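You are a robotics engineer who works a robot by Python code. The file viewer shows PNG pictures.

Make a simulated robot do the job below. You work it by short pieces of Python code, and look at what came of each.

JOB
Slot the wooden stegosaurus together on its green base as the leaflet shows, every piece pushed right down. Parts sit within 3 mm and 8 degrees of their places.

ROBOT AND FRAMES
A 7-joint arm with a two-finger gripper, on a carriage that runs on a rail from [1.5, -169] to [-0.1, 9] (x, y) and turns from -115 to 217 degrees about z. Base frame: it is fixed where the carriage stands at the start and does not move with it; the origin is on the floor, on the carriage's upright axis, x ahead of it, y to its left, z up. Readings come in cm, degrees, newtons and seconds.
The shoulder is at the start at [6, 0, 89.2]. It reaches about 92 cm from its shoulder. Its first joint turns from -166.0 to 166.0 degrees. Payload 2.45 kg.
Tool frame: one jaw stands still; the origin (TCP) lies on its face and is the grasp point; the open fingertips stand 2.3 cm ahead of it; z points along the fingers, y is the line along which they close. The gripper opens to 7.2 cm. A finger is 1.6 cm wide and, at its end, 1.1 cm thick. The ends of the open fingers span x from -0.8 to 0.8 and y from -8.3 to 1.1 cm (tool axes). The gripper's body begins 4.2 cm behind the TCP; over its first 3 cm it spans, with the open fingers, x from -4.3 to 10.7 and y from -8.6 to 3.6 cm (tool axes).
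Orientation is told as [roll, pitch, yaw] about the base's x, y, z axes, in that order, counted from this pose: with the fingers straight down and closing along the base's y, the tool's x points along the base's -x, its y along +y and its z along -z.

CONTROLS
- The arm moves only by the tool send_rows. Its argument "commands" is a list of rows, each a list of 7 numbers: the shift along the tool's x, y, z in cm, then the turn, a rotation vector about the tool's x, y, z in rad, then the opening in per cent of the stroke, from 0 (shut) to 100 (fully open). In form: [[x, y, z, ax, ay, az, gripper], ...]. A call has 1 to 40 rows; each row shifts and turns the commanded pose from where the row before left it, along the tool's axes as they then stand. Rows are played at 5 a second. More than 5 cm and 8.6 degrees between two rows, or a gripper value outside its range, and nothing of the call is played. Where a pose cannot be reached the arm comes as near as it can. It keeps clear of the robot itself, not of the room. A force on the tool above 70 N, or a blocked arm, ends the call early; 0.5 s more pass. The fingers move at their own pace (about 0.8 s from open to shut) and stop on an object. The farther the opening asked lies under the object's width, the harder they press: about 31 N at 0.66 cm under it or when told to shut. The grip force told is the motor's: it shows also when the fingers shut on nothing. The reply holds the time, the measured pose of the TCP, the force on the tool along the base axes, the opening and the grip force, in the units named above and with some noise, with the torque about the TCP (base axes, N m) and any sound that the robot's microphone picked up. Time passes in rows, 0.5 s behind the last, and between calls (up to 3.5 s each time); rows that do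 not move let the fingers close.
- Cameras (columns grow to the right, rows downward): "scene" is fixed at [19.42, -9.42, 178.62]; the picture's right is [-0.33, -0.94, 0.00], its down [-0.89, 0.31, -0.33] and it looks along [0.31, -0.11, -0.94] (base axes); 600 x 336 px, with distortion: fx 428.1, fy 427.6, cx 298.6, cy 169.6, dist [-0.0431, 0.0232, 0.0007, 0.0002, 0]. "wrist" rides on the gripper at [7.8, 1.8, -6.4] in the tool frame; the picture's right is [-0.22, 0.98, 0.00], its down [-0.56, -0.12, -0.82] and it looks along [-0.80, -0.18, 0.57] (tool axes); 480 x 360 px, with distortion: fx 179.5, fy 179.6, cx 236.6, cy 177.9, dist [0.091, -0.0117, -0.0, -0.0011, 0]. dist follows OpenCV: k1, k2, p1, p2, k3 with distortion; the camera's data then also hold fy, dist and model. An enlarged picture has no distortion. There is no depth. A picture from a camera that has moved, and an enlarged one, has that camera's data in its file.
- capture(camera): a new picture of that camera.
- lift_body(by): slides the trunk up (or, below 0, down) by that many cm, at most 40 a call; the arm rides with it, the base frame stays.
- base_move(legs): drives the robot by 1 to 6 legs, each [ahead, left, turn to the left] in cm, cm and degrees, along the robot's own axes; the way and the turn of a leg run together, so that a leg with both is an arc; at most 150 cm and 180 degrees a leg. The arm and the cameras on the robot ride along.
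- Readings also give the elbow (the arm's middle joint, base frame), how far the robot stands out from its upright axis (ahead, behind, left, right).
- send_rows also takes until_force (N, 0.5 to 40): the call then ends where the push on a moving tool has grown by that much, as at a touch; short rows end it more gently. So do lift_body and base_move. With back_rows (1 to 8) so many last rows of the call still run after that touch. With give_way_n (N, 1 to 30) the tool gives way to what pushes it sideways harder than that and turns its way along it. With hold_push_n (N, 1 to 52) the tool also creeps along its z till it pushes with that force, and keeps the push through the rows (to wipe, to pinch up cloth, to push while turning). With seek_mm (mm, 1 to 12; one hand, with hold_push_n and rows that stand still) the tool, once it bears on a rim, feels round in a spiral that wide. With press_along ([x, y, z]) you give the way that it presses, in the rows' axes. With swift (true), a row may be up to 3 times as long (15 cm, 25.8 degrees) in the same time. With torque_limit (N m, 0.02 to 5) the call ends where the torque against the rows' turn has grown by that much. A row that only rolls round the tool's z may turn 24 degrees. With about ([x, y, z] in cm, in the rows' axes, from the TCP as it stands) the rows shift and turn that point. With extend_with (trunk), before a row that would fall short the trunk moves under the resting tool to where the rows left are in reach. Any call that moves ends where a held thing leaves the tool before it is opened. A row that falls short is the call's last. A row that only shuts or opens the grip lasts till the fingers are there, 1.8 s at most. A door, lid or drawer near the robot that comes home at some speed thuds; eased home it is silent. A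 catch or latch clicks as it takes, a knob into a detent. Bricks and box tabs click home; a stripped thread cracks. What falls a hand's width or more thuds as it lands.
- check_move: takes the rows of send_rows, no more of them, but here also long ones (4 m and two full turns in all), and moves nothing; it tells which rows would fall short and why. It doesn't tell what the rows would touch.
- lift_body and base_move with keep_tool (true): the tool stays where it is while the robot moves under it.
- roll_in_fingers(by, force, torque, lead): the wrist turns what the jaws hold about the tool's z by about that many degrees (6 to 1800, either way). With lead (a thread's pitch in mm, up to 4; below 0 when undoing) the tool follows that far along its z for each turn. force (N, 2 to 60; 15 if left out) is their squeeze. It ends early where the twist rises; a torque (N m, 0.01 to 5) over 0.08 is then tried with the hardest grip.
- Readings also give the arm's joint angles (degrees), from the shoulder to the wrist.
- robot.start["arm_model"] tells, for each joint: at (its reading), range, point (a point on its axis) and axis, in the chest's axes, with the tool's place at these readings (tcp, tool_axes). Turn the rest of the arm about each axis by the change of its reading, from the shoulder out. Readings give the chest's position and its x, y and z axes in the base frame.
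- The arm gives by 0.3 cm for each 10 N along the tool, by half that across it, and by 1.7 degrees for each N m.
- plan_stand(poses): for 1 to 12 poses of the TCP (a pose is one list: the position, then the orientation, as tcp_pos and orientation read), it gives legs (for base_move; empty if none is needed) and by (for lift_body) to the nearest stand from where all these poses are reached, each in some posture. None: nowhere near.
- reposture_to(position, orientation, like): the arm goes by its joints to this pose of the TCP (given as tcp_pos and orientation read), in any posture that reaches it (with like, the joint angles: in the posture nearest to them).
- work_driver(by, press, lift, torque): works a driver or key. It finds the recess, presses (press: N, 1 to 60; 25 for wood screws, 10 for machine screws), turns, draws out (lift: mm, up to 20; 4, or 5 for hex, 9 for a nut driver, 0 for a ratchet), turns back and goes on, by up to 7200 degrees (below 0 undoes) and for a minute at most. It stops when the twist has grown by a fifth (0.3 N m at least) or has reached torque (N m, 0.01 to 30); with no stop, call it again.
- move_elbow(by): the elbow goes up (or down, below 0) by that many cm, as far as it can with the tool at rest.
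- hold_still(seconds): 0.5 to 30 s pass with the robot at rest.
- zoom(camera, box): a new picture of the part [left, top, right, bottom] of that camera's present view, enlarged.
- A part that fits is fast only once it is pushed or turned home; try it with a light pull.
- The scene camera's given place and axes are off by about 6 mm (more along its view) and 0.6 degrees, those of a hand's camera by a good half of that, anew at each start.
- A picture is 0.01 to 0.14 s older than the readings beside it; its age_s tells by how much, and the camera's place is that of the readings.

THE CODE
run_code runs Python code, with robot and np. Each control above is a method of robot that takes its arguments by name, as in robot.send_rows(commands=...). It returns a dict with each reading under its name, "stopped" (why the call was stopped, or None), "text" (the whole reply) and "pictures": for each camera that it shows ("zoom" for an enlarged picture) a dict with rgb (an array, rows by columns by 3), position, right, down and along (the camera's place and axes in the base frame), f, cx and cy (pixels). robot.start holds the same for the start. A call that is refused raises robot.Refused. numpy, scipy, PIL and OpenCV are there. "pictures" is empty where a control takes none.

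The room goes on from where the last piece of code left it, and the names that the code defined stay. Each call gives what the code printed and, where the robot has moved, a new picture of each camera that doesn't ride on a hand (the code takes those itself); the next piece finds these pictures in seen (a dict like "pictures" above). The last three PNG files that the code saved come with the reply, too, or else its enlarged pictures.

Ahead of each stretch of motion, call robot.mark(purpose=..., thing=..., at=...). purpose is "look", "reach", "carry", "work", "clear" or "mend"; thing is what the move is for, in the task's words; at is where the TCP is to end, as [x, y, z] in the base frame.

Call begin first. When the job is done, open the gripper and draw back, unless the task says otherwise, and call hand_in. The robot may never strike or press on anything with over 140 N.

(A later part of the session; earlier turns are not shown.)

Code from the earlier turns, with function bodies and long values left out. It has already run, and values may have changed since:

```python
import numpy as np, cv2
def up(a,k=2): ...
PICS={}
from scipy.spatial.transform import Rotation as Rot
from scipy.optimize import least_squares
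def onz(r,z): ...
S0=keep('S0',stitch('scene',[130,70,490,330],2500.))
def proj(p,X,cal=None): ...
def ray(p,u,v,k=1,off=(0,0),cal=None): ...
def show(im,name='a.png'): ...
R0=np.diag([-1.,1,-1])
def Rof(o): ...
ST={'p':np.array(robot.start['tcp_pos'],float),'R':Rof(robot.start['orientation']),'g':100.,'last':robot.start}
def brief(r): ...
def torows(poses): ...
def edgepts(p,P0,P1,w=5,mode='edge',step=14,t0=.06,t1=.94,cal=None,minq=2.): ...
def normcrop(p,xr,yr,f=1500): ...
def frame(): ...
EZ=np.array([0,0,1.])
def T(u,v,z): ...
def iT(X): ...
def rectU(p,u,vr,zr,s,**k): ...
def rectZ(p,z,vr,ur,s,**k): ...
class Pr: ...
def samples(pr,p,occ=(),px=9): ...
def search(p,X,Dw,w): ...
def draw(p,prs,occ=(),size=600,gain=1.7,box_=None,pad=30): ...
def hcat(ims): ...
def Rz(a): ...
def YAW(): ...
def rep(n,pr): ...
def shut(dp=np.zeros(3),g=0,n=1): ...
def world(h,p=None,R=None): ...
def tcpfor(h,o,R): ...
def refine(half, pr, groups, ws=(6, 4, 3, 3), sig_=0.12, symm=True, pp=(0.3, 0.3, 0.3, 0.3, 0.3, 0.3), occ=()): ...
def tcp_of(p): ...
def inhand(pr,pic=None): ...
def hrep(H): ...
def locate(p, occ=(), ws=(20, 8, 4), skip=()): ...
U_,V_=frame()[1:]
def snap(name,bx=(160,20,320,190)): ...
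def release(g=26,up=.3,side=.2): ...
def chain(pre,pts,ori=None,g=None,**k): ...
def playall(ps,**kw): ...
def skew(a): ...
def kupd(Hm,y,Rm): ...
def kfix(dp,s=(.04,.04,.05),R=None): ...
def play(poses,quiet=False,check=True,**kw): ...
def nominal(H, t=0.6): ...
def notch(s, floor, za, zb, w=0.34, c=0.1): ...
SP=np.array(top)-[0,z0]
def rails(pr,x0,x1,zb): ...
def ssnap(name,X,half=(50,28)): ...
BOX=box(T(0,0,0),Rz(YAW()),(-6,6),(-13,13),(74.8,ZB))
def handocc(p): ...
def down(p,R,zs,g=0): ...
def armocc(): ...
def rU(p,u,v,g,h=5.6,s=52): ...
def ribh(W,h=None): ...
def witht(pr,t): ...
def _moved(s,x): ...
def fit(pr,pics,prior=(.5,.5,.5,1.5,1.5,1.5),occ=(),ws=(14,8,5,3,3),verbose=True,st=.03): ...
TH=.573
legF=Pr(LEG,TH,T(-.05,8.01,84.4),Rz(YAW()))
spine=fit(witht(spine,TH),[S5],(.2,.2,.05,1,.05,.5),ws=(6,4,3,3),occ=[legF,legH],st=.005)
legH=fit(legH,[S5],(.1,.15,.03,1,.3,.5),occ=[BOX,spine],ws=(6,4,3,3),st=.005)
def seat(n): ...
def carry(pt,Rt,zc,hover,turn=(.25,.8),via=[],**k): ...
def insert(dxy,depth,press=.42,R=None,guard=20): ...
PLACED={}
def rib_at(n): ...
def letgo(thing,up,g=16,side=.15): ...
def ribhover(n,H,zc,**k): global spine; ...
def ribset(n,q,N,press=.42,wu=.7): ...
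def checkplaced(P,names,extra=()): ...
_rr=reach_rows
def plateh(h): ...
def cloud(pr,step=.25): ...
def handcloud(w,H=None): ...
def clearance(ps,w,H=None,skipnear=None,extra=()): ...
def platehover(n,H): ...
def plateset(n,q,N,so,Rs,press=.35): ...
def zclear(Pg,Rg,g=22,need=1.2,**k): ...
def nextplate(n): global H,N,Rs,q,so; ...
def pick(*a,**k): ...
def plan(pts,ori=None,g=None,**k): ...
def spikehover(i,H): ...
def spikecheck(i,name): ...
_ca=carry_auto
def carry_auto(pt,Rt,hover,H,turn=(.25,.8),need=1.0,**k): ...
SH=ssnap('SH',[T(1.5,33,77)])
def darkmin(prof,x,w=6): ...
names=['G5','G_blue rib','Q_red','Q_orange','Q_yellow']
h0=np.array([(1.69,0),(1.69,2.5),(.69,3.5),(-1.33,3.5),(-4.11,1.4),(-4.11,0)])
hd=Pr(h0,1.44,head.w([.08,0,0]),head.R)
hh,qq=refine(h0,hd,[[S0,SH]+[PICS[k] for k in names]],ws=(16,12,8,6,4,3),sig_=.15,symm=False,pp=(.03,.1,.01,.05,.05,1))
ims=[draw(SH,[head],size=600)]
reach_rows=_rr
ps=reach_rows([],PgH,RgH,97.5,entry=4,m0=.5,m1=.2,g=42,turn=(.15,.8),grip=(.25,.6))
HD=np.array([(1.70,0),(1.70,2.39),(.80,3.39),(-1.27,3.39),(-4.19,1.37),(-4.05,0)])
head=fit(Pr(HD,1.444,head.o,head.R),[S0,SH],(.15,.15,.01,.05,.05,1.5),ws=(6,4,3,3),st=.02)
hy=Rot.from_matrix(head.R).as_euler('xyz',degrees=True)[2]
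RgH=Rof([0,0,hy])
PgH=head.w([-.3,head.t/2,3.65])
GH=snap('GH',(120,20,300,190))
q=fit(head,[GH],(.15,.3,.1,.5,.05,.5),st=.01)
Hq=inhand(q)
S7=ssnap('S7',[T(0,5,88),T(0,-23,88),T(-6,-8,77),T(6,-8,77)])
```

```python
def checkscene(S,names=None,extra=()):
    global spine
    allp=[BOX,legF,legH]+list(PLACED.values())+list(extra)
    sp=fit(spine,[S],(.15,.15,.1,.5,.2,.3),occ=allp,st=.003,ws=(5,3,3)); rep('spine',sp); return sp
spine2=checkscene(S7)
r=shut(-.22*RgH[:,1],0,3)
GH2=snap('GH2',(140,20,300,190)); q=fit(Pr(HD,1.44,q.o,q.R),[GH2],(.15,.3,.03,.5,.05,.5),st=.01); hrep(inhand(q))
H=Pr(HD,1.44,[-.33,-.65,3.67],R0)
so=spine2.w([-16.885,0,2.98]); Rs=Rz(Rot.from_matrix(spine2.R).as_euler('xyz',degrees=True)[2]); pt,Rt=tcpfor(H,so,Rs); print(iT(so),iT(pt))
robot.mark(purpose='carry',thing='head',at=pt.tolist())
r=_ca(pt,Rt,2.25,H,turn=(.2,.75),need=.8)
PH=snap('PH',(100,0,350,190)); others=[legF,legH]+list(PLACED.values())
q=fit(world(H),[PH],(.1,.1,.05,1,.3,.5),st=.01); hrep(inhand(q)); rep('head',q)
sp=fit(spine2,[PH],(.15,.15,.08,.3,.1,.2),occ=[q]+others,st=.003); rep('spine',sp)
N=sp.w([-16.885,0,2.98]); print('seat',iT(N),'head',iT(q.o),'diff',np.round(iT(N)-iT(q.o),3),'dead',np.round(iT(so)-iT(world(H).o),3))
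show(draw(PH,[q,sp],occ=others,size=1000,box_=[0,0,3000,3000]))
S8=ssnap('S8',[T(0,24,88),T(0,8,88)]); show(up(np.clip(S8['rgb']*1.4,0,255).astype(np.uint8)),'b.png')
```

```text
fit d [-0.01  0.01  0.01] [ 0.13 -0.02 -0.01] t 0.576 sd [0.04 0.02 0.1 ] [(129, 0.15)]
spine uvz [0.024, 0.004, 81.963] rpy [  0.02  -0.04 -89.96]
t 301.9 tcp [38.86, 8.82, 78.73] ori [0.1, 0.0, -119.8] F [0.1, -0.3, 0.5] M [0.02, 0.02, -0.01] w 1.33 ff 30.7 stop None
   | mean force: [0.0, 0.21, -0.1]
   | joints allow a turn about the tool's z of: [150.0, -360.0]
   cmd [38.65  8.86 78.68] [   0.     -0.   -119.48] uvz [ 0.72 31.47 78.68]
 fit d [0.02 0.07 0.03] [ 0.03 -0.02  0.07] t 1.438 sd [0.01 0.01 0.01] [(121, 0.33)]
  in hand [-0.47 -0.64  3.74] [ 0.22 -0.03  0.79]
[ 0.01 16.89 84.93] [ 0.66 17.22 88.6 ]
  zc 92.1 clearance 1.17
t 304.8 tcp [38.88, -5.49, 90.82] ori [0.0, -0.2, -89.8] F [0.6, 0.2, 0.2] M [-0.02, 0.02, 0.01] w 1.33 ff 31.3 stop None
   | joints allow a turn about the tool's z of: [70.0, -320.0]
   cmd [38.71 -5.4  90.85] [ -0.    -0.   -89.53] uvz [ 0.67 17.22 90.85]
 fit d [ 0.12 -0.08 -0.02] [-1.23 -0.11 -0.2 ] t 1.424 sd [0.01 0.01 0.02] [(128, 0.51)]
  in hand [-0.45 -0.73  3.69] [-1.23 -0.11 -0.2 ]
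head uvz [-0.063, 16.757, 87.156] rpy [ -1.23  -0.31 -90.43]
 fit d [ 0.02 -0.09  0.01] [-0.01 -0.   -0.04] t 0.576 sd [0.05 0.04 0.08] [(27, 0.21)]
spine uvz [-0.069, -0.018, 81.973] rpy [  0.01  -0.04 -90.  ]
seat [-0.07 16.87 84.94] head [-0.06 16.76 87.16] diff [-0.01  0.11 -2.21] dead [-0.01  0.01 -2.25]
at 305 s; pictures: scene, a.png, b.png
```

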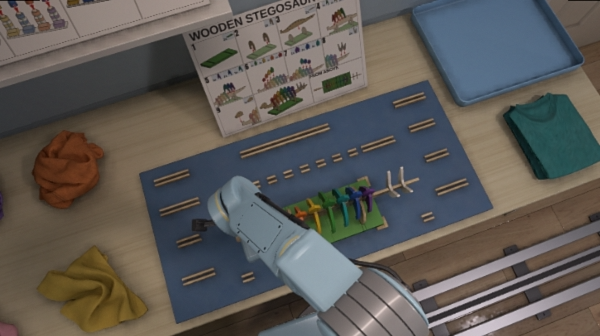

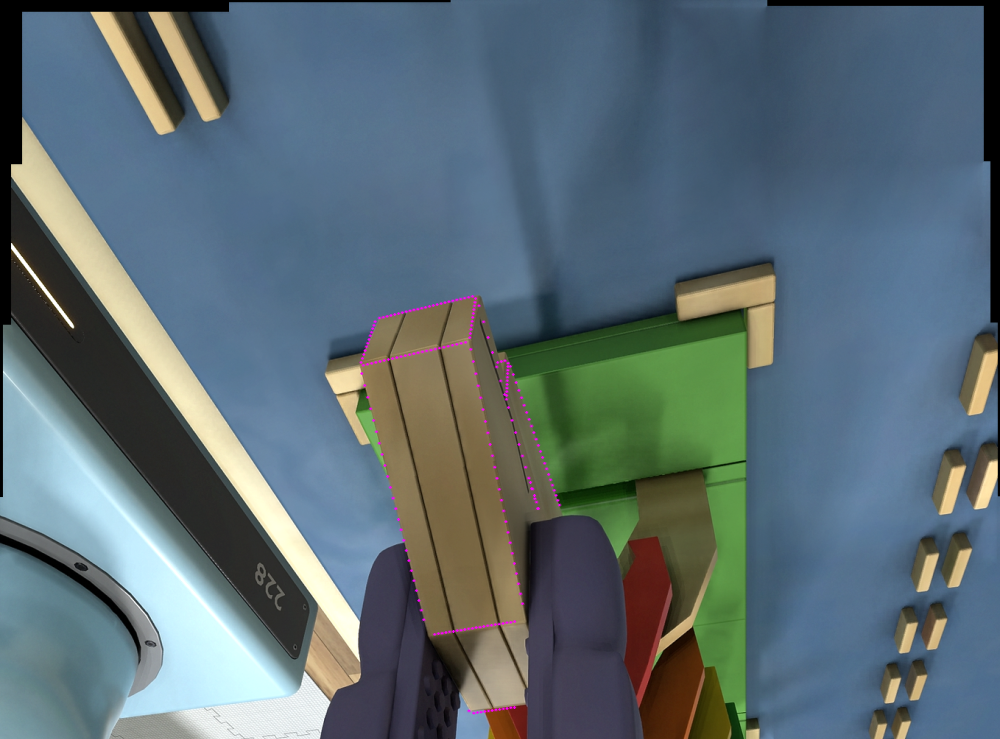

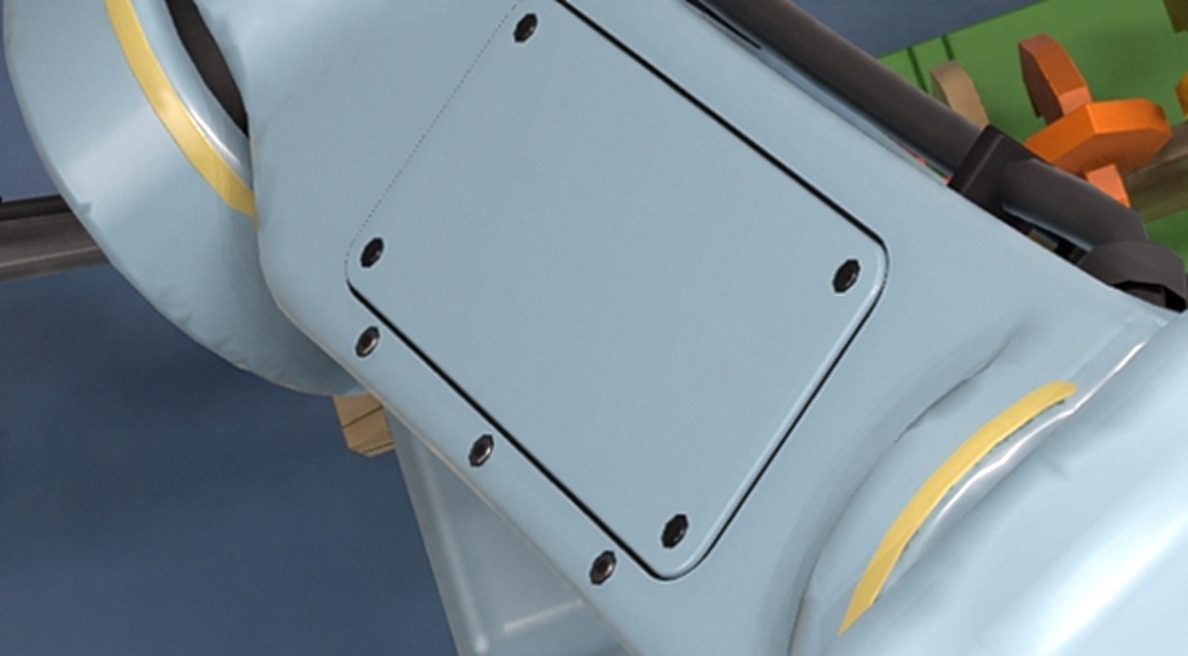

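```python
for h0 in ([-.47,-.64,3.74],[-.36,-.64,3.66]):
    q=fit(world(Pr(HD,1.44,h0,R0@Rot.from_euler('xyz',[0,0,.4],degrees=True).as_matrix())),[PH],(.1,.1,.1,.5,.3,.5),st=.005,ws=(8,5,3,3)); hrep(inhand(q)); rep('head',q)
d=locate(PH,[q,spine2]+others)
lf=fit(legF,[PH],(.1,.1,.03,.5,.3,.5),occ=[BOX,q,spine2]+list(PLACED.values()),st=.003); rep('legF',lf)
# nose in the scene view
hw=world(Pr(HD,1.44,[-.33,-.64,3.67],R0))
uv=proj(S8,hw.w([[-4.19,-.72,1.37],[-4.05,-.72,0],[-4.19,.72,1.37]])); print(uv)
show(hcat([draw(PH,[q],size=700,pad=30),draw(S8,[hw],size=700,gain=1.5,box_=[uv[0,0]-25,uv[0,1]-35,uv[0,0]+45,uv[0,1]+35])]))
show(hcat([normcrop(p,(-.42,.06),(-.62,.2),900) for p in (GH2,PH)]),'b.png')
```

```text
fit d [0.   0.   0.01] [ 0.24 -0.28  0.37] t 1.441 sd [0.01 0.01 0.01] [(124, 0.37)]
  in hand [-0.47 -0.64  3.73] [ 0.24 -0.28  0.77]
head uvz [0.031, 16.738, 87.122] rpy [  0.23  -0.48 -89.46]
 fit d [ 0.11  0.   -0.07] [ 0.23 -0.24  0.37] t 1.441 sd [0.01 0.01 0.01] [(125, 0.41)]
  in hand [-0.47 -0.64  3.73] [ 0.23 -0.24  0.77]
head uvz [0.032, 16.74, 87.124] rpy [  0.23  -0.44 -89.46]
 true-reading [ 0.14 -0.12  0.05] [-0.01 -0.02  0.03] {'far': (29, 0.1), 'left': (14, 0.2), 'mid': (3, 0.3), 'eLf': (1, 0.9)}
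 fit d [-0.06  0.14 -0.02] [-0.27  0.02  0.22] t 0.573 sd [0.02 0.04 0.03] [(50, 0.3)]
legF uvz [-0.114, 8.154, 84.383] rpy [-0.27  0.02  0.22]
[[170.72 227.22]
 [179.81 231.97]
 [159.43 189.85]]
at 305 s; pictures: a.png, b.png
```

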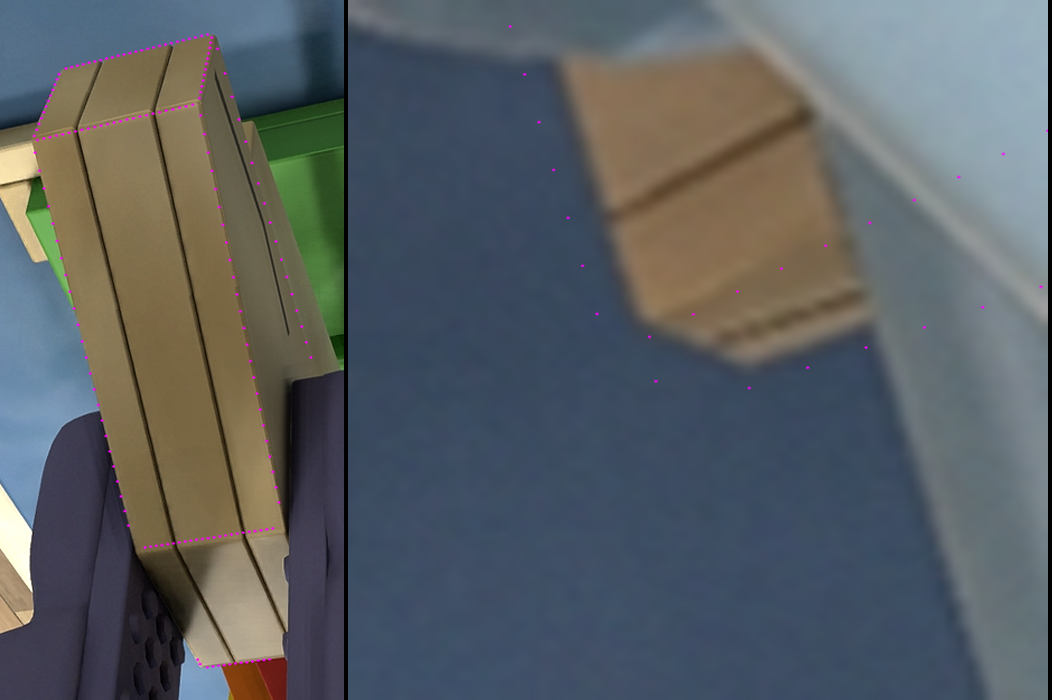

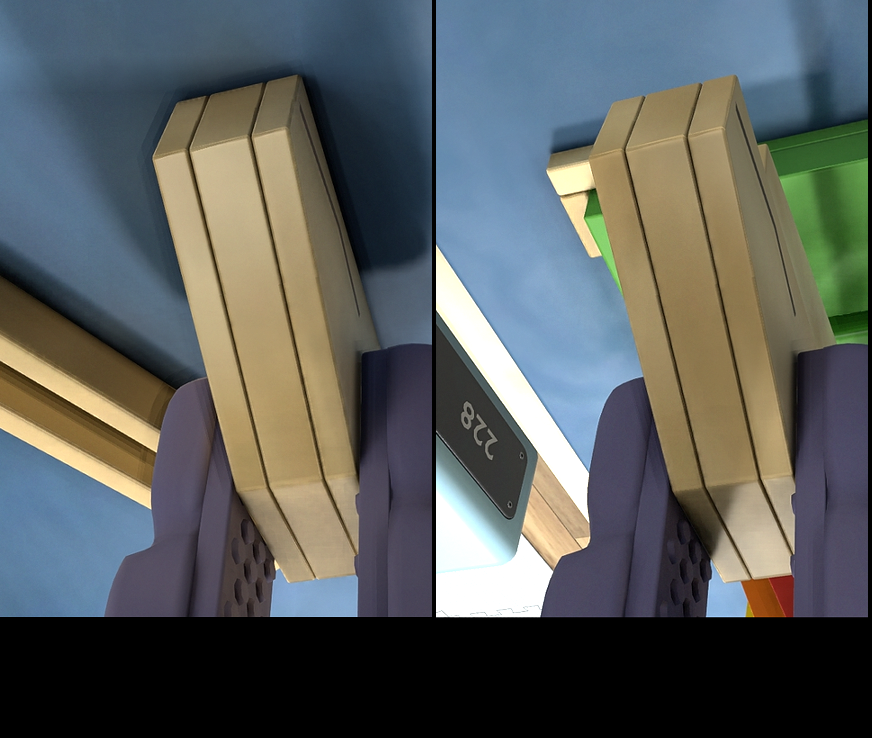

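```python
def tail(name):
    S=ssnap(name,[T(0,-10,88),T(0,-23,88)])
    allp=[BOX,legF,legH]+list(PLACED.values())
    piv=spine2.w([-8,0,1.23]); best=[]
    for a in np.arange(-.5,3.6,.1):
        Ra=Rot.from_rotvec(-np.radians(a)*spine2.R[:,1]).as_matrix(); c=Pr(SP,TH,piv+Ra@(spine2.o-piv),Ra@spine2.R)
        A,D=samples(c,S,allp[3:],px=5); k=A[:,0]>11; ok,qq,n=search(S,c.w(A[k]),D[k]@c.R.T,2.5)
        rr=((proj(S,c.w(A[k]))-qq)*n).sum(1); best.append((np.mean(np.where(ok,np.minimum(abs(rr),1.5),1.5)),a))
    print('tail-up tilt',np.round(min(best),2)); return S
tail('T0')
p=ST['p']-.12*U_+.155*V_; R=Rz(-.45)@ST['R']
r=play([(p,R,0)]+down(p,R,(.2,.42,.6,.75,.75)),until_force=5,check=False)
S9=tail('T1')
show(hcat([rectU(x,-.3,(-9,-24),(80,92),36) for x in (PICS['T0'],S9)]),'b.png')
```

```text
tail-up tilt [ 0.28 -0.1 ]
t 306.2 tcp [38.82, -5.24, 90.19] ori [0.1, -0.2, -90.1] F [0.8, 1.3, 2.8] M [-0.04, -0.03, 0.0] w 1.33 ff 30.3 stop None
   | joints allow a turn about the tool's z of: [70.0, -320.0]
   cmd [38.58 -5.24 90.1 ] [ -0.    -0.   -89.98] uvz [ 0.55 17.37 90.1 ]
tail-up tilt [0.49 1.4 ]
at 306 s; pictures: scene, b.png
```

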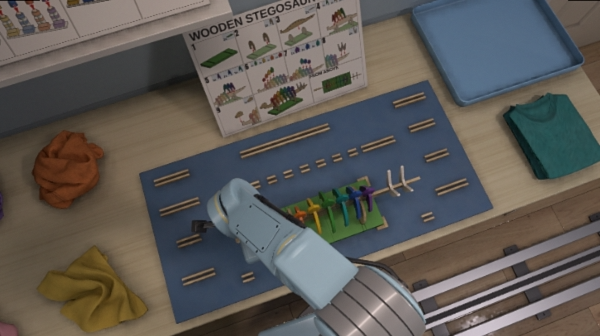

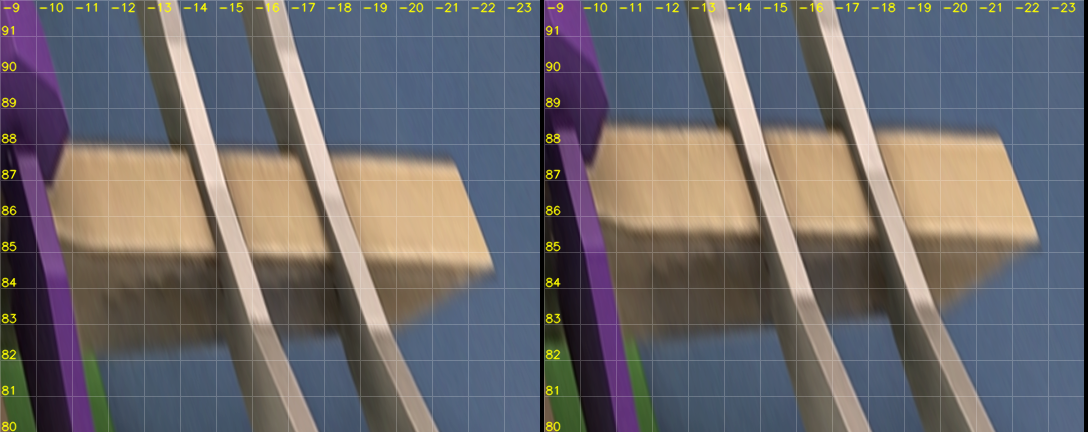

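```python
PH2=snap('PH2',(100,0,350,190))
piv=spine2.w([-8,0,1.23]); Ra=Rot.from_rotvec(-np.radians(1.5)*spine2.R[:,1]).as_matrix(); spt=Pr(SP,TH,piv+Ra@(spine2.o-piv),Ra@spine2.R)
Hf=Pr(HD,1.44,[-.47,-.64,3.73],R0@Rot.from_euler('xyz',[.24,-.25,.77],degrees=True).as_matrix())
q=fit(world(Hf),[PH2],(.1,.1,.1,.5,.3,.5),st=.005,ws=(8,5,3,3)); hrep(inhand(q)); rep('head',q)
d=locate(PH2,[q,spine2]+others)
S10=ssnap('S10',[T(0,24,88),T(0,8,88)])
uv=proj(PH2,spt.w([-17.77,.29,1.63])); 
show(hcat([draw(P_,[s_],occ=[h_],size=650,gain=2.2,box_=[uv[0]-90,uv[1]-90,uv[0]+170,uv[1]+300]) for P_,s_,h_ in ((PH,spine2,world(Hf,*tcp_of(PH))),(PH2,spt,q))]))
hw=world(Pr(HD,1.44,[-.33,-.64,3.67],Hf.R)); uv=proj(S10,hw.w([[-4.19,-.72,1.37]]))
show(draw(S10,[hw],size=600,gain=1.5,box_=[uv[0,0]-25,uv[0,1]-35,uv[0,0]+45,uv[0,1]+35]),'b.png'); print(uv,iT(hw.o))
```

```text
fit d [0.01 0.   0.  ] [-0.05 -0.11 -0.01] t 1.441 sd [0.01 0.01 0.01] [(123, 0.34)]
  in hand [-0.47 -0.64  3.73] [ 0.19 -0.36  0.76]
head uvz [-0.087, 16.893, 86.373] rpy [  0.29  -0.56 -89.78]
 true-reading [ 0.14 -0.06  0.11] [-0.02 -0.02 -0.06] {'far': (29, 0.3), 'left': (14, 0.2), 'mid': (3, 0.2)}
[[170.84 236.2 ]] [-0.09 17.04 86.43]
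at 306 s; pictures: a.png, b.png
```

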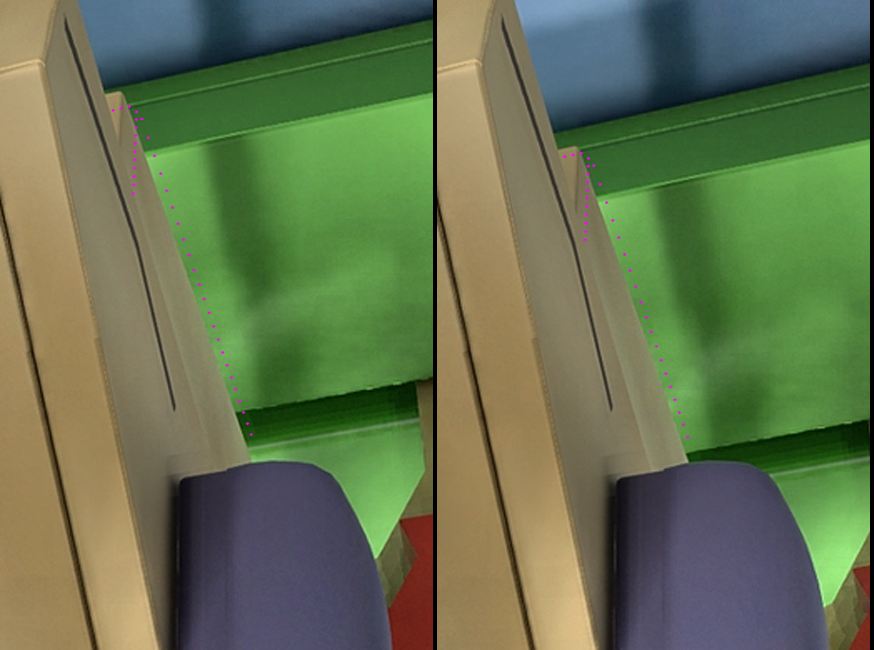

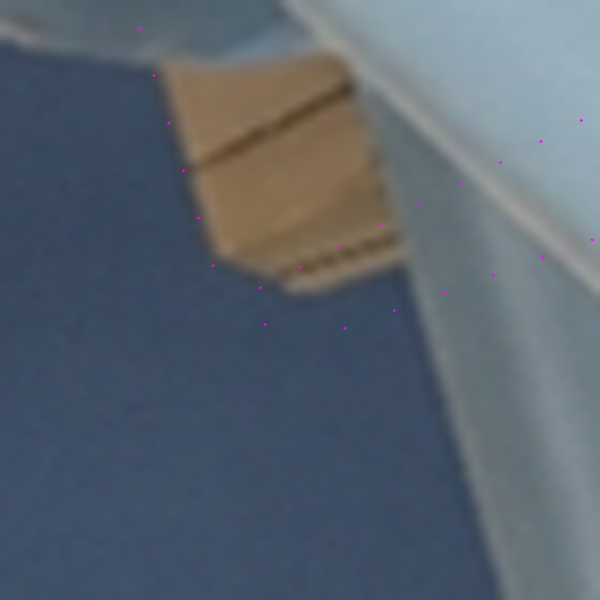

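```python
allp=[legF,legH]+list(PLACED.values())
st_=fit(spt,[PICS['T1']],(.15,.15,.1,1,.1,.3),occ=[BOX]+allp,st=.003,ws=(5,3,3)); rep('spine T1',st_); print('  post top',iT(st_.w([-16.885,0,4.78])),'tail',iT(st_.w([18,0,2.7])))
s0_=fit(spine2,[PICS['T0']],(.15,.15,.1,1,.1,.3),occ=[BOX]+allp,st=.003,ws=(5,3,3)); rep('spine T0',s0_); print('  post top',iT(s0_.w([-16.885,0,4.78])),'tail',iT(s0_.w([18,0,2.7])))
ims=[]
for P_,s_,off in ((PH,spine2,[-.12,.12,-.05]),(PH2,spt,[-.08,.06,-.1])):
    h_=fit(world(Hf,*tcp_of(P_)),[P_],(.1,.1,.1,.5,.3,.5),st=.005,ws=(5,3,3),verbose=False)
    for rl in (.05,1.):
        z=fit(Pr(SP,TH,s_.o+off,s_.R),[P_],(.1,.1,.03,rl,.05,.2),occ=[h_]+allp,st=.002,ws=(6,4,3,3)); rep('spine',z)
        pc=z.w([-16.885,0,4.78]); print('   post top in head frame (x to tail, y to far side)',np.round((pc-h_.o)@h_.R,3))
    uv=proj(P_,z.w([-17.77,.29,1.63])); ims.append(draw(P_,[z],occ=[h_],size=900,gain=2.4,box_=[uv[0]-50,uv[1]-30,uv[0]+110,uv[1]+220]))
show(hcat(ims))
```

```text
fit d [ 0.06 -0.03  0.01] [-0.52 -0.01 -0.01] t 0.574 sd [0.04 0.03 0.1 ] [(95, 0.2)]
spine T1 uvz [-0.008, -0.082, 82.186] rpy [ -0.5   -1.55 -89.98]
  post top [ 0.03 16.93 86.51] tail [  0.02 -18.    85.37]
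 fit d [-0.01 -0.01  0.01] [-0.   -0.01  0.01] t 0.577 sd [0.04 0.03 0.1 ] [(92, 0.13)]
spine T0 uvz [0.013, 0.01, 81.97] rpy [  0.01  -0.05 -89.95]
  post top [-0.   16.9  86.74] tail [  0.03 -17.99  84.69]
 fit d [-0.01 -0.   -0.  ] [-0.   -0.   -0.06] t 0.573 sd [0.03 0.04 0.03] [(29, 0.19)]
spine uvz [-0.096, 0.137, 81.913] rpy [  0.02  -0.04 -90.03]
   post top in head frame (x to tail, y to far side) [-0.3  -0.12 -0.44]
 fit d [-0.01  0.   -0.  ] [-0.1  -0.   -0.05] t 0.573 sd [0.03 0.04 0.03] [(29, 0.22)]
spine uvz [-0.094, 0.138, 81.912] rpy [ -0.08  -0.04 -90.01]
   post top in head frame (x to tail, y to far side) [-0.3  -0.12 -0.44]
 fit d [ 0.04 -0.02  0.  ] [-0.    0.   -0.02] t 0.573 sd [0.03 0.04 0.03] [(25, 0.13)]
spine uvz [-0.078, -0.002, 82.076] rpy [  0.02  -1.54 -89.98]
   post top in head frame (x to tail, y to far side) [-0.11  0.    0.03]
 fit d [ 0.04 -0.02  0.  ] [-0.05  0.   -0.01] t 0.573 sd [0.03 0.04 0.03] [(25, 0.14)]
spine uvz [-0.077, -0.001, 82.076] rpy [ -0.04  -1.54 -89.97]
   post top in head frame (x to tail, y to far side) [-0.11  0.01  0.03]
at 306 s; pictures: a.png
```

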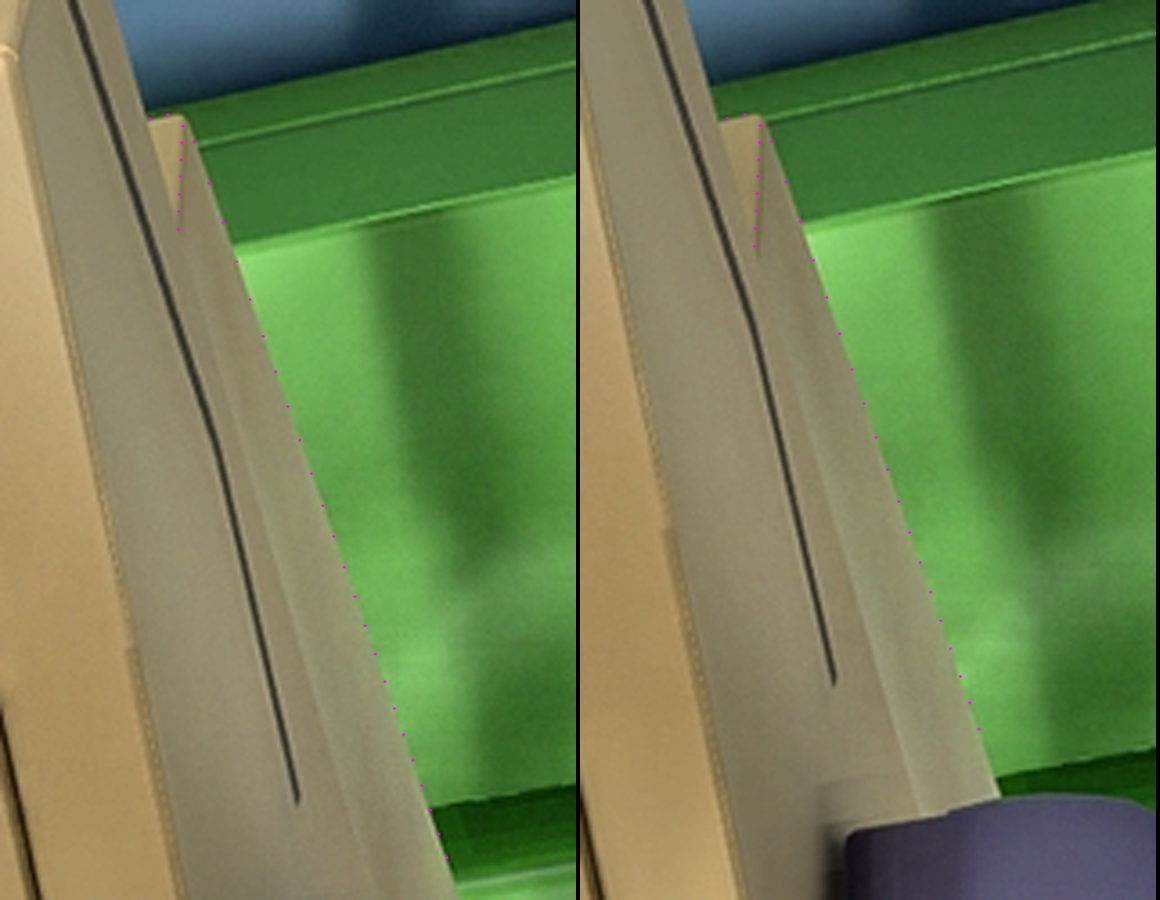

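```python
def nose(S,zb,v0,u0):
    z=zb+1.37
    a,b=T(u0-.62,v0,z),T(u0+.05,v0,z)
    pts=edgepts(S,a,b,w=6,step=4,t0=0,t1=1)
    X=np.array([iT(onz(ray(S,*q_),z)) for q_ in pts]); print('nose v',X[:,1].round(3),'u',X[:,0].round(2))
    a,b=T(u0-.72,v0-.25,zb),T(u0-.72,v0-.6,zb); pts=edgepts(S,a,b,w=6,step=4,t0=0,t1=1)
    X=np.array([iT(onz(ray(S,*q_),zb)) for q_ in pts]); print('near bottom edge: centre u',(X[:,0]+.72).round(3))
nose(S8,87.2,20.93,.1); nose(S10,86.49,21.17,.07)
r=robot.hold_still(seconds=2); brief(r); ST['last']=r
show(hcat([rectZ(S,zb+1.37,(22,19.5),(-1.5,1),220,grid=.25,gain=1.6) for S,zb in ((S8,87.2),(S10,86.49))]))
```

```text
nose v [20.93 20.94 20.93 20.93] u [-0.44 -0.27 -0.1   0.07]
near bottom edge: centre u [0.12 0.12]
nose v [21.2 21.2 21.2 21.2] u [-0.46 -0.3  -0.13  0.04]
near bottom edge: centre u [0.07 0.07]
t 308.3 tcp [38.8, -5.26, 90.17] ori [0.0, -0.2, -90.1] F [0.2, 0.2, 2.6] M [-0.05, 0.0, -0.01] w 1.33 ff 30.8 stop None
   | mean force: [0.11, 0.2, 2.29]
at 308 s; pictures: scene, a.png
```

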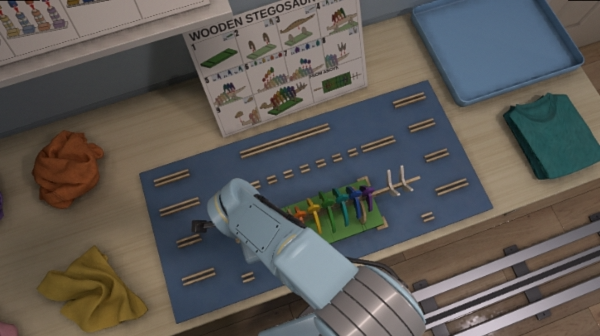

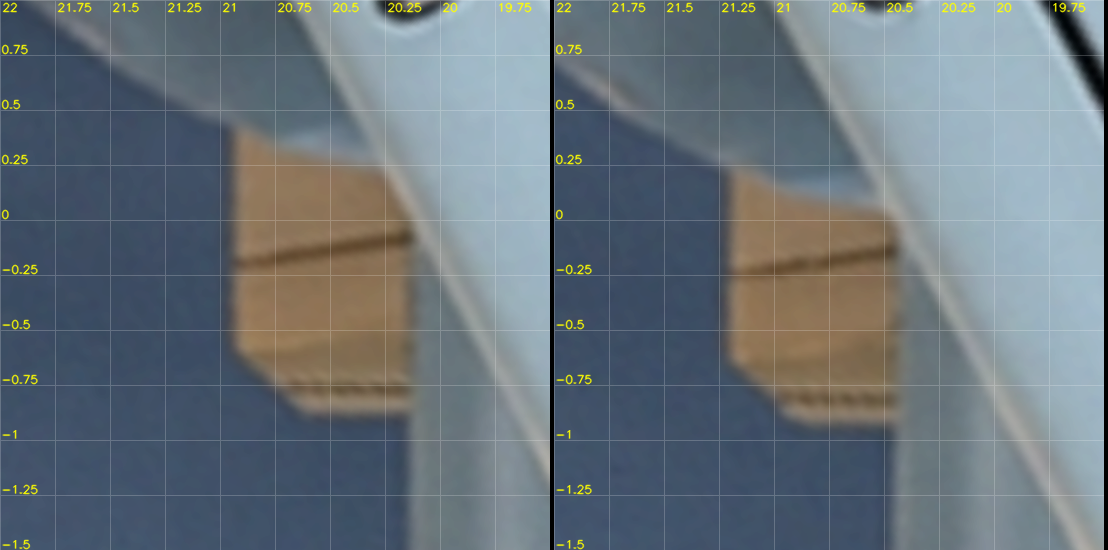

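```python
robot.mark(purpose='mend',thing='head onto the neck',at=(pt).tolist())
p=ST['p'].copy(); R=ST['R']; p2=p-.065*U_-.12*V_
r=play([(p+.15*EZ,R,0),(p+.32*EZ,R,0),(p+.52*EZ,R,0),(p2+.68*EZ,R,0),(p2+.58*EZ,R,0),(p2+.48*EZ,R,0),(p2+.48*EZ,R,0)],check=False)
tail('T2'); S11=ssnap('S11',[T(0,24,88),T(0,8,88)]); zb=ST['p'][2]+.04-3.68; print(zb); nose(S11,zb,21.1,.02)
def postrel(name,s_,off=(-.12,.1,-.05)):
    P_=snap(name,(140,20,340,190))
    h_=fit(world(Hf),[P_],(.1,.1,.1,.5,.3,.5),st=.005,ws=(5,3,3),verbose=False)
    z=fit(Pr(SP,TH,s_.o+off,s_.R),[P_],(.1,.1,.03,.05,.05,.2),occ=[h_]+allp,st=.002,ws=(10,6,4,3,3)); rep('spine',z)
    print('   post top in head frame',np.round((z.w([-16.885,0,4.78])-h_.o)@h_.R,3))
    uv=proj(P_,z.w([-17.77,.29,1.63])); show(draw(P_,[z],occ=[h_],size=500,gain=2.4,box_=[uv[0]-50,uv[1]-30,uv[0]+110,uv[1]+220])); return z
z=postrel('PH3',spine2)
s2_=fit(spine2,[PICS['T2']],(.15,.15,.1,1,.1,.3),occ=[BOX]+allp,st=.003,ws=(5,3,3)); rep('spine T2',s2_); print('  post top',iT(s2_.w([-16.885,0,4.78])))
```

```text
t 309.9 tcp [38.77, -5.35, 90.64] ori [0.0, -0.2, -90.2] F [1.0, 0.2, -0.6] M [-0.02, 0.01, 0.0] w 1.33 ff 31.0 stop None
   | joints allow a turn about the tool's z of: [70.0, -320.0]
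   cmd [38.52 -5.36 90.58] [ -0.    -0.   -89.98] uvz [ 0.49 17.25 90.58]
tail-up tilt [0.3 0.4]
86.9388139974884
nose v [21.06 21.06 21.06 21.05] u [-0.52 -0.35 -0.18 -0.02]
near bottom edge: centre u [-0.02 -0.03]
 fit d [-0.01  0.   -0.  ] [0.   0.   0.06] t 0.573 sd [0.03 0.04 0.03] [(28, 0.14)]
spine uvz [-0.095, 0.113, 81.913] rpy [  0.02  -0.04 -89.9 ]
   post top in head frame [-0.23  0.03 -0.17]
 fit d [-0.01 -0.01  0.01] [ 0.01 -0.01  0.13] t 0.577 sd [0.04 0.03 0.1 ] [(90, 0.13)]
spine T2 uvz [0.018, 0.012, 81.968] rpy [  0.02  -0.05 -89.84]
  post top [-0.03 16.9  86.73]
at 310 s; pictures: scene, a.png
```

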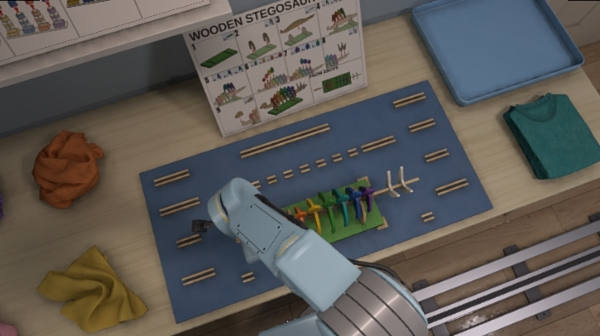

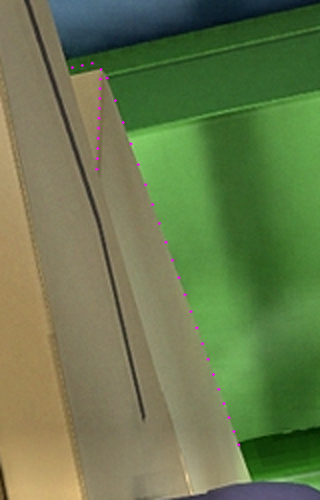

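```python
p=ST['p'].copy()
r=play(down(p,R,(.15,.3,.42,.52,.52,.52,.52)),until_force=5,check=False)
S=tail('T3'); S12=ssnap('S12',[T(0,24,88),T(0,8,88)]); zb=ST['p'][2]+.04-3.68; print(zb); nose(S12,zb,21.06,-.02)
show(hcat([rectU(x,-.3,(-13,-24),(82,88),40) for x in (PICS['T0'],PICS['T2'],S)]),'b.png')
```

```text
t 311.5 tcp [38.6, -5.29, 90.2] ori [0.1, -0.2, -90.1] F [0.1, 1.1, 2.2] M [-0.02, 0.0, 0.0] w 1.33 ff 30.8 stop None
   | mean force: [0.49, 0.37, 2.1]
   | joints allow a turn about the tool's z of: [70.0, -320.0]
   cmd [38.52 -5.36 90.06] [ -0.    -0.   -89.98] uvz [ 0.49 17.25 90.06]
tail-up tilt [0.44 3.3 ]
86.4188139974884
nose v [21.11 21.11 21.1  21.1 ] u [-0.55 -0.39 -0.22 -0.05]
near bottom edge: centre u [-0.08 -0.08]
at 312 s; pictures: scene, b.png
```

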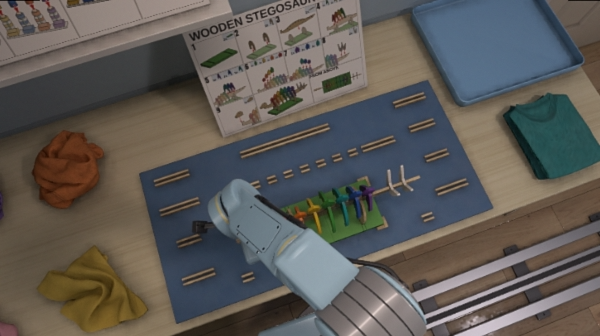

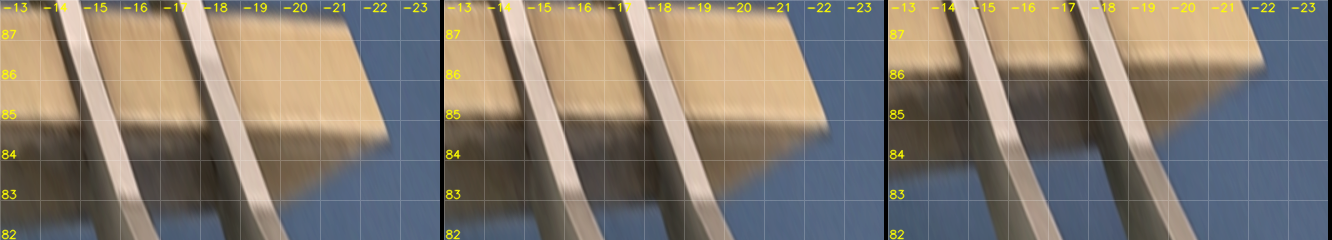

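```python
def tilted(a):
    Ra=Rot.from_rotvec(-np.radians(a)*spine2.R[:,1]).as_matrix(); return Pr(SP,TH,piv+Ra@(spine2.o-piv),Ra@spine2.R)
S13=ssnap('S13',[T(0,8,90),T(0,-23,88),T(-6,-8,77),T(6,-8,77)])
for a in (1.5,2.2,3.):
    z=fit(tilted(a),[S13],(.2,.2,.05,1,1,.5),occ=[BOX]+allp,st=.003,ws=(10,6,4,3,3)); rep('spine',z); print('  post top',iT(z.w([-16.885,0,4.78])),'hind notch',iT(z.w([8,0,1.23])))
show(draw(S13,[z],occ=[BOX]+allp,size=1200,gain=1.4,box_=[0,0,3000,3000]),'b.png')
PH4=snap('PH4',(100,0,350,190)); h_=fit(world(Hf),[PH4],(.1,.1,.1,.5,.3,.5),st=.005,ws=(5,3,3)); hrep(inhand(h_)); rep('head',h_); d=locate(PH4,[h_,spine2]+others)
for a in (1.6,2.4):
    s_=tilted(a); z=fit(Pr(SP,TH,s_.o+[-.15,.05,-.1],s_.R),[PH4],(.1,.1,.03,.05,.05,.2),occ=[h_]+allp,st=.002,ws=(14,10,6,4,3,3)); rep('spine',z)
    print('   post top in head frame',np.round((z.w([-16.885,0,4.78])-h_.o)@h_.R,3))
show(hcat([normcrop(p,(-.2,.3),(-.62,.2),1100) for p in (PICS['PH2'],PH4)]))
```

```text
fit d [0.08 0.04 0.  ] [ 0.25 -0.4   0.36] t 0.574 sd [0.04 0.02 0.05] [(132, 0.2)]
spine uvz [0.065, -0.109, 82.178] rpy [  0.26  -1.95 -89.61]
  post top [-0.07 16.93 86.38] hind notch [ 0.11 -8.06 83.68]
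 fit d [0.01 0.02 0.  ] [ 0.27 -0.38  0.22] t 0.573 sd [0.04 0.02 0.05] [(130, 0.18)]
spine uvz [0.048, -0.047, 82.273] rpy [  0.28  -2.62 -89.75]
  post top [-0.05 17.04 86.28] hind notch [ 0.08 -7.98 83.87]
 fit d [-0.05  0.    0.  ] [ 0.27 -0.07  0.11] t 0.573 sd [0.04 0.02 0.05] [(135, 0.16)]
spine uvz [0.027, 0.003, 82.381] rpy [  0.28  -3.11 -89.85]
  post top [-0.04 17.12 86.24] hind notch [ 0.04 -7.92 84.04]
 fit d [ 0.01 -0.    0.  ] [-0.11 -0.14 -0.  ] t 1.441 sd [0.01 0.01 0.01] [(124, 0.33)]
  in hand [-0.47 -0.64  3.73] [ 0.13 -0.39  0.77]
head uvz [-0.153, 16.772, 86.334] rpy [  0.23  -0.59 -89.77]
 true-reading [ 0.06 -0.04  0.1 ] [-0.01 -0.01 -0.08] {'far': (29, 0.4), 'left': (14, 0.2), 'mid': (3, 0.3)}
 fit d [-0.05  0.08 -0.  ] [ 0.   -0.    0.08] t 0.573 sd [0.03 0.04 0.03] [(27, 0.46)]
spine uvz [-0.046, 0.071, 82.082] rpy [  0.02  -1.64 -89.88]
   post top in head frame [-0.31  0.07  0.05]
 fit d [0.03 0.07 0.  ] [0.   0.   0.11] t 0.573 sd [0.03 0.04 0.03] [(27, 0.59)]
spine uvz [-0.054, -0.014, 82.2] rpy [  0.02  -2.44 -89.85]
   post top in head frame [-0.29  0.06 -0.07]
at 312 s; pictures: b.png, a.png
```

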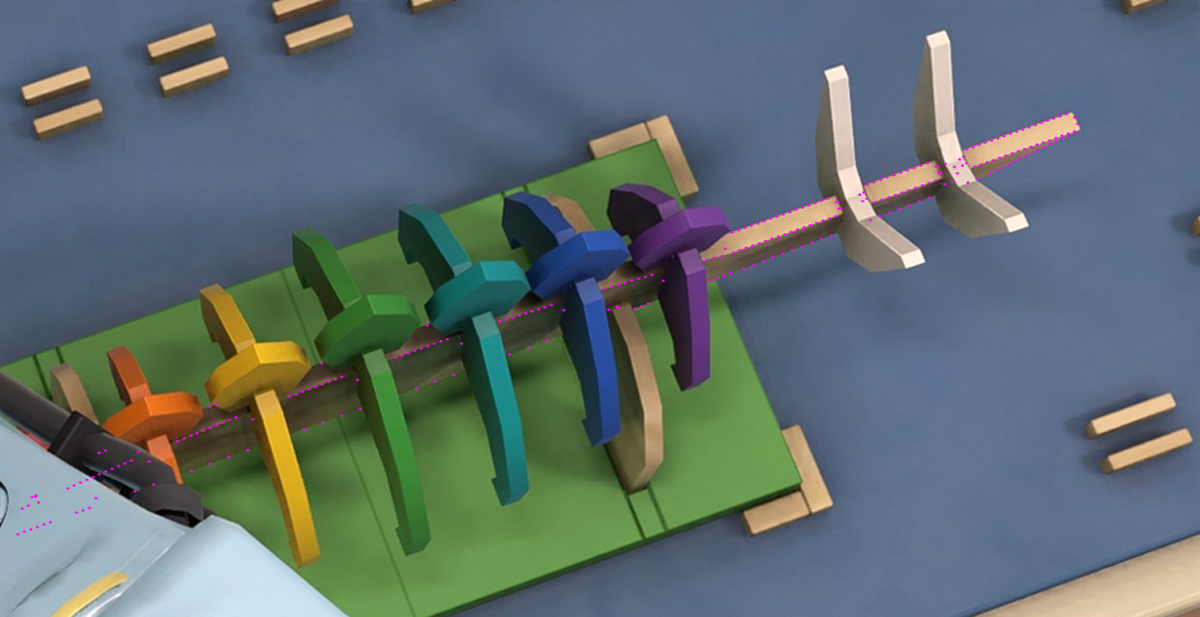

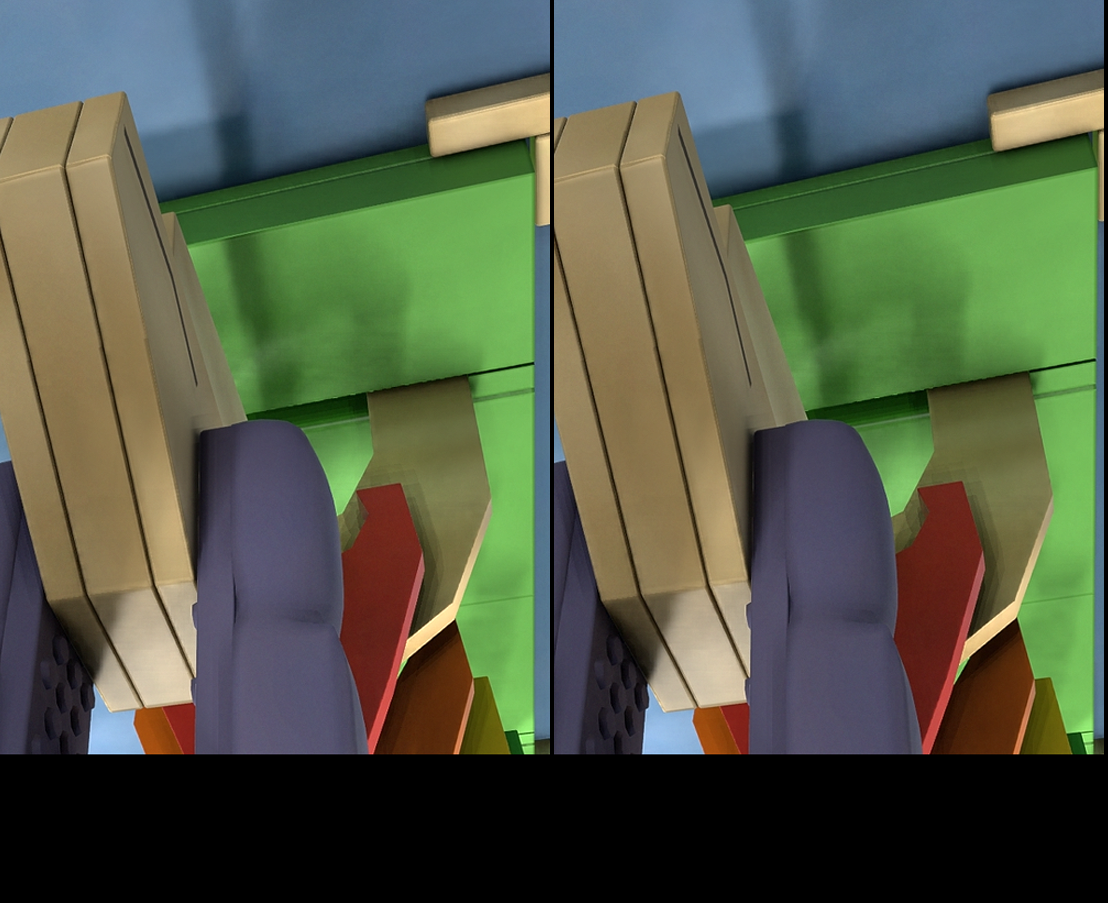

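```python
def restposes(S):
    out={'spine':spine2}; al=[BOX,legF,legH,spine2]+list(PLACED.values())
    for k,o0 in PLACED.items():
        if k in ('red','p_red'): continue
        out[k]=fit(o0,[S],(.1,.1,.01,1.5,1.5,2),occ=[a for a in al if a is not o0],st=.002,ws=(5,3,3),verbose=False)
    return out
REST=restposes(S7)
def rigid(S,x0,keys=None,ws=(8,6,4,3,3),ret=False):
    keys=keys or list(REST); x=np.array(x0,float)
    def mv(pr,x):
        Ra=Rot.from_rotvec(np.radians(x[3]*U_+x[4]*V_+x[5]*EZ)).as_matrix(); return Pr(pr.poly,pr.t,piv+x[0]*U_+x[1]*V_+x[2]*EZ+Ra@(pr.o-piv),Ra@pr.R)
    sg=np.array([.1,.3,.02,2,1,.5])
    for w in ws:
        cur={k:mv(v,x) for k,v in REST.items()}; ob=[]
        for k in keys:
            A,D=samples(cur[k],S,[BOX,legF,legH]+[v for j,v in cur.items() if j!=k],px=5)
            if not len(A): continue
            kk=iT_v(cur[k].w(A))<5; A,D=A[kk],D[kk]
            if not len(A): continue
            ok,q_,n=search(S,cur[k].w(A),D@cur[k].R.T,w); ob.append((k,A[ok],q_[ok],n[ok]))
        raw=lambda x:np.concatenate([((proj(S,mv(REST[k],x).w(A))-q_)*n).sum(1) for k,A,q_,n in ob])
        def res(x):
            r=raw(x)/max(.7,w/4); return np.r_[np.sign(r)*np.sqrt(2*np.log1p(r*r/2))*.5,x/sg]
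        s=least_squares(res,x); x=s.x
    z=mv(spine2,x); print('shift',np.round(x[:3],3),'turn about u,v,z',x[3:],'sd',np.sqrt(np.diag(np.linalg.inv(s.jac.T@s.jac))),'res',round(float(np.median(abs(raw(x)))),2),len(raw(x)))
    print('  post top',np.round(iT(z.w([-16.885,0,4.78])),3),'hind notch',iT(z.w([8,0,1.23]))); return z
def iT_v(X): return (X-frame()[0])@V_
rigid(S7,np.zeros(6))
for a in (-1.6,-2.4,-3.1): z=rigid(S13,[0,0,0,a,0,.2])
print('head bottom',ST['p'][2]+.1-3.66)
show(hcat([rectU(x,-.3,(8,-12),(83,95),32,grid=1) for x in (S7,S13)]),'b.png')
```

```text
shift [0. 0. 0.] turn about u,v,z [-0. -0. -0.] sd [0.01 0.   0.02 0.04 0.05 0.02] res 0.21 1138
  post top [ 0.01 16.89 86.73] hind notch [ 0.03 -7.99 83.2 ]
shift [-0.02 -0.06 -0.  ] turn about u,v,z [-1.89 -0.26  0.36] sd [0.01 0.   0.02 0.04 0.05 0.02] res 0.23 1123
  post top [-0.08 16.94 86.43] hind notch [ 0.11 -8.05 83.73]
shift [-0.02 -0.06 -0.  ] turn about u,v,z [-1.89 -0.26  0.36] sd [0.01 0.   0.02 0.04 0.05 0.02] res 0.23 1123
  post top [-0.08 16.94 86.43] hind notch [ 0.11 -8.05 83.73]
shift [-0.02 -0.06 -0.  ] turn about u,v,z [-1.89 -0.26  0.36] sd [0.01 0.   0.02 0.04 0.05 0.02] res 0.23 1123
  post top [-0.08 16.94 86.43] hind notch [ 0.11 -8.05 83.73]
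head bottom 86.4988139974884
at 312 s; pictures: b.png
```

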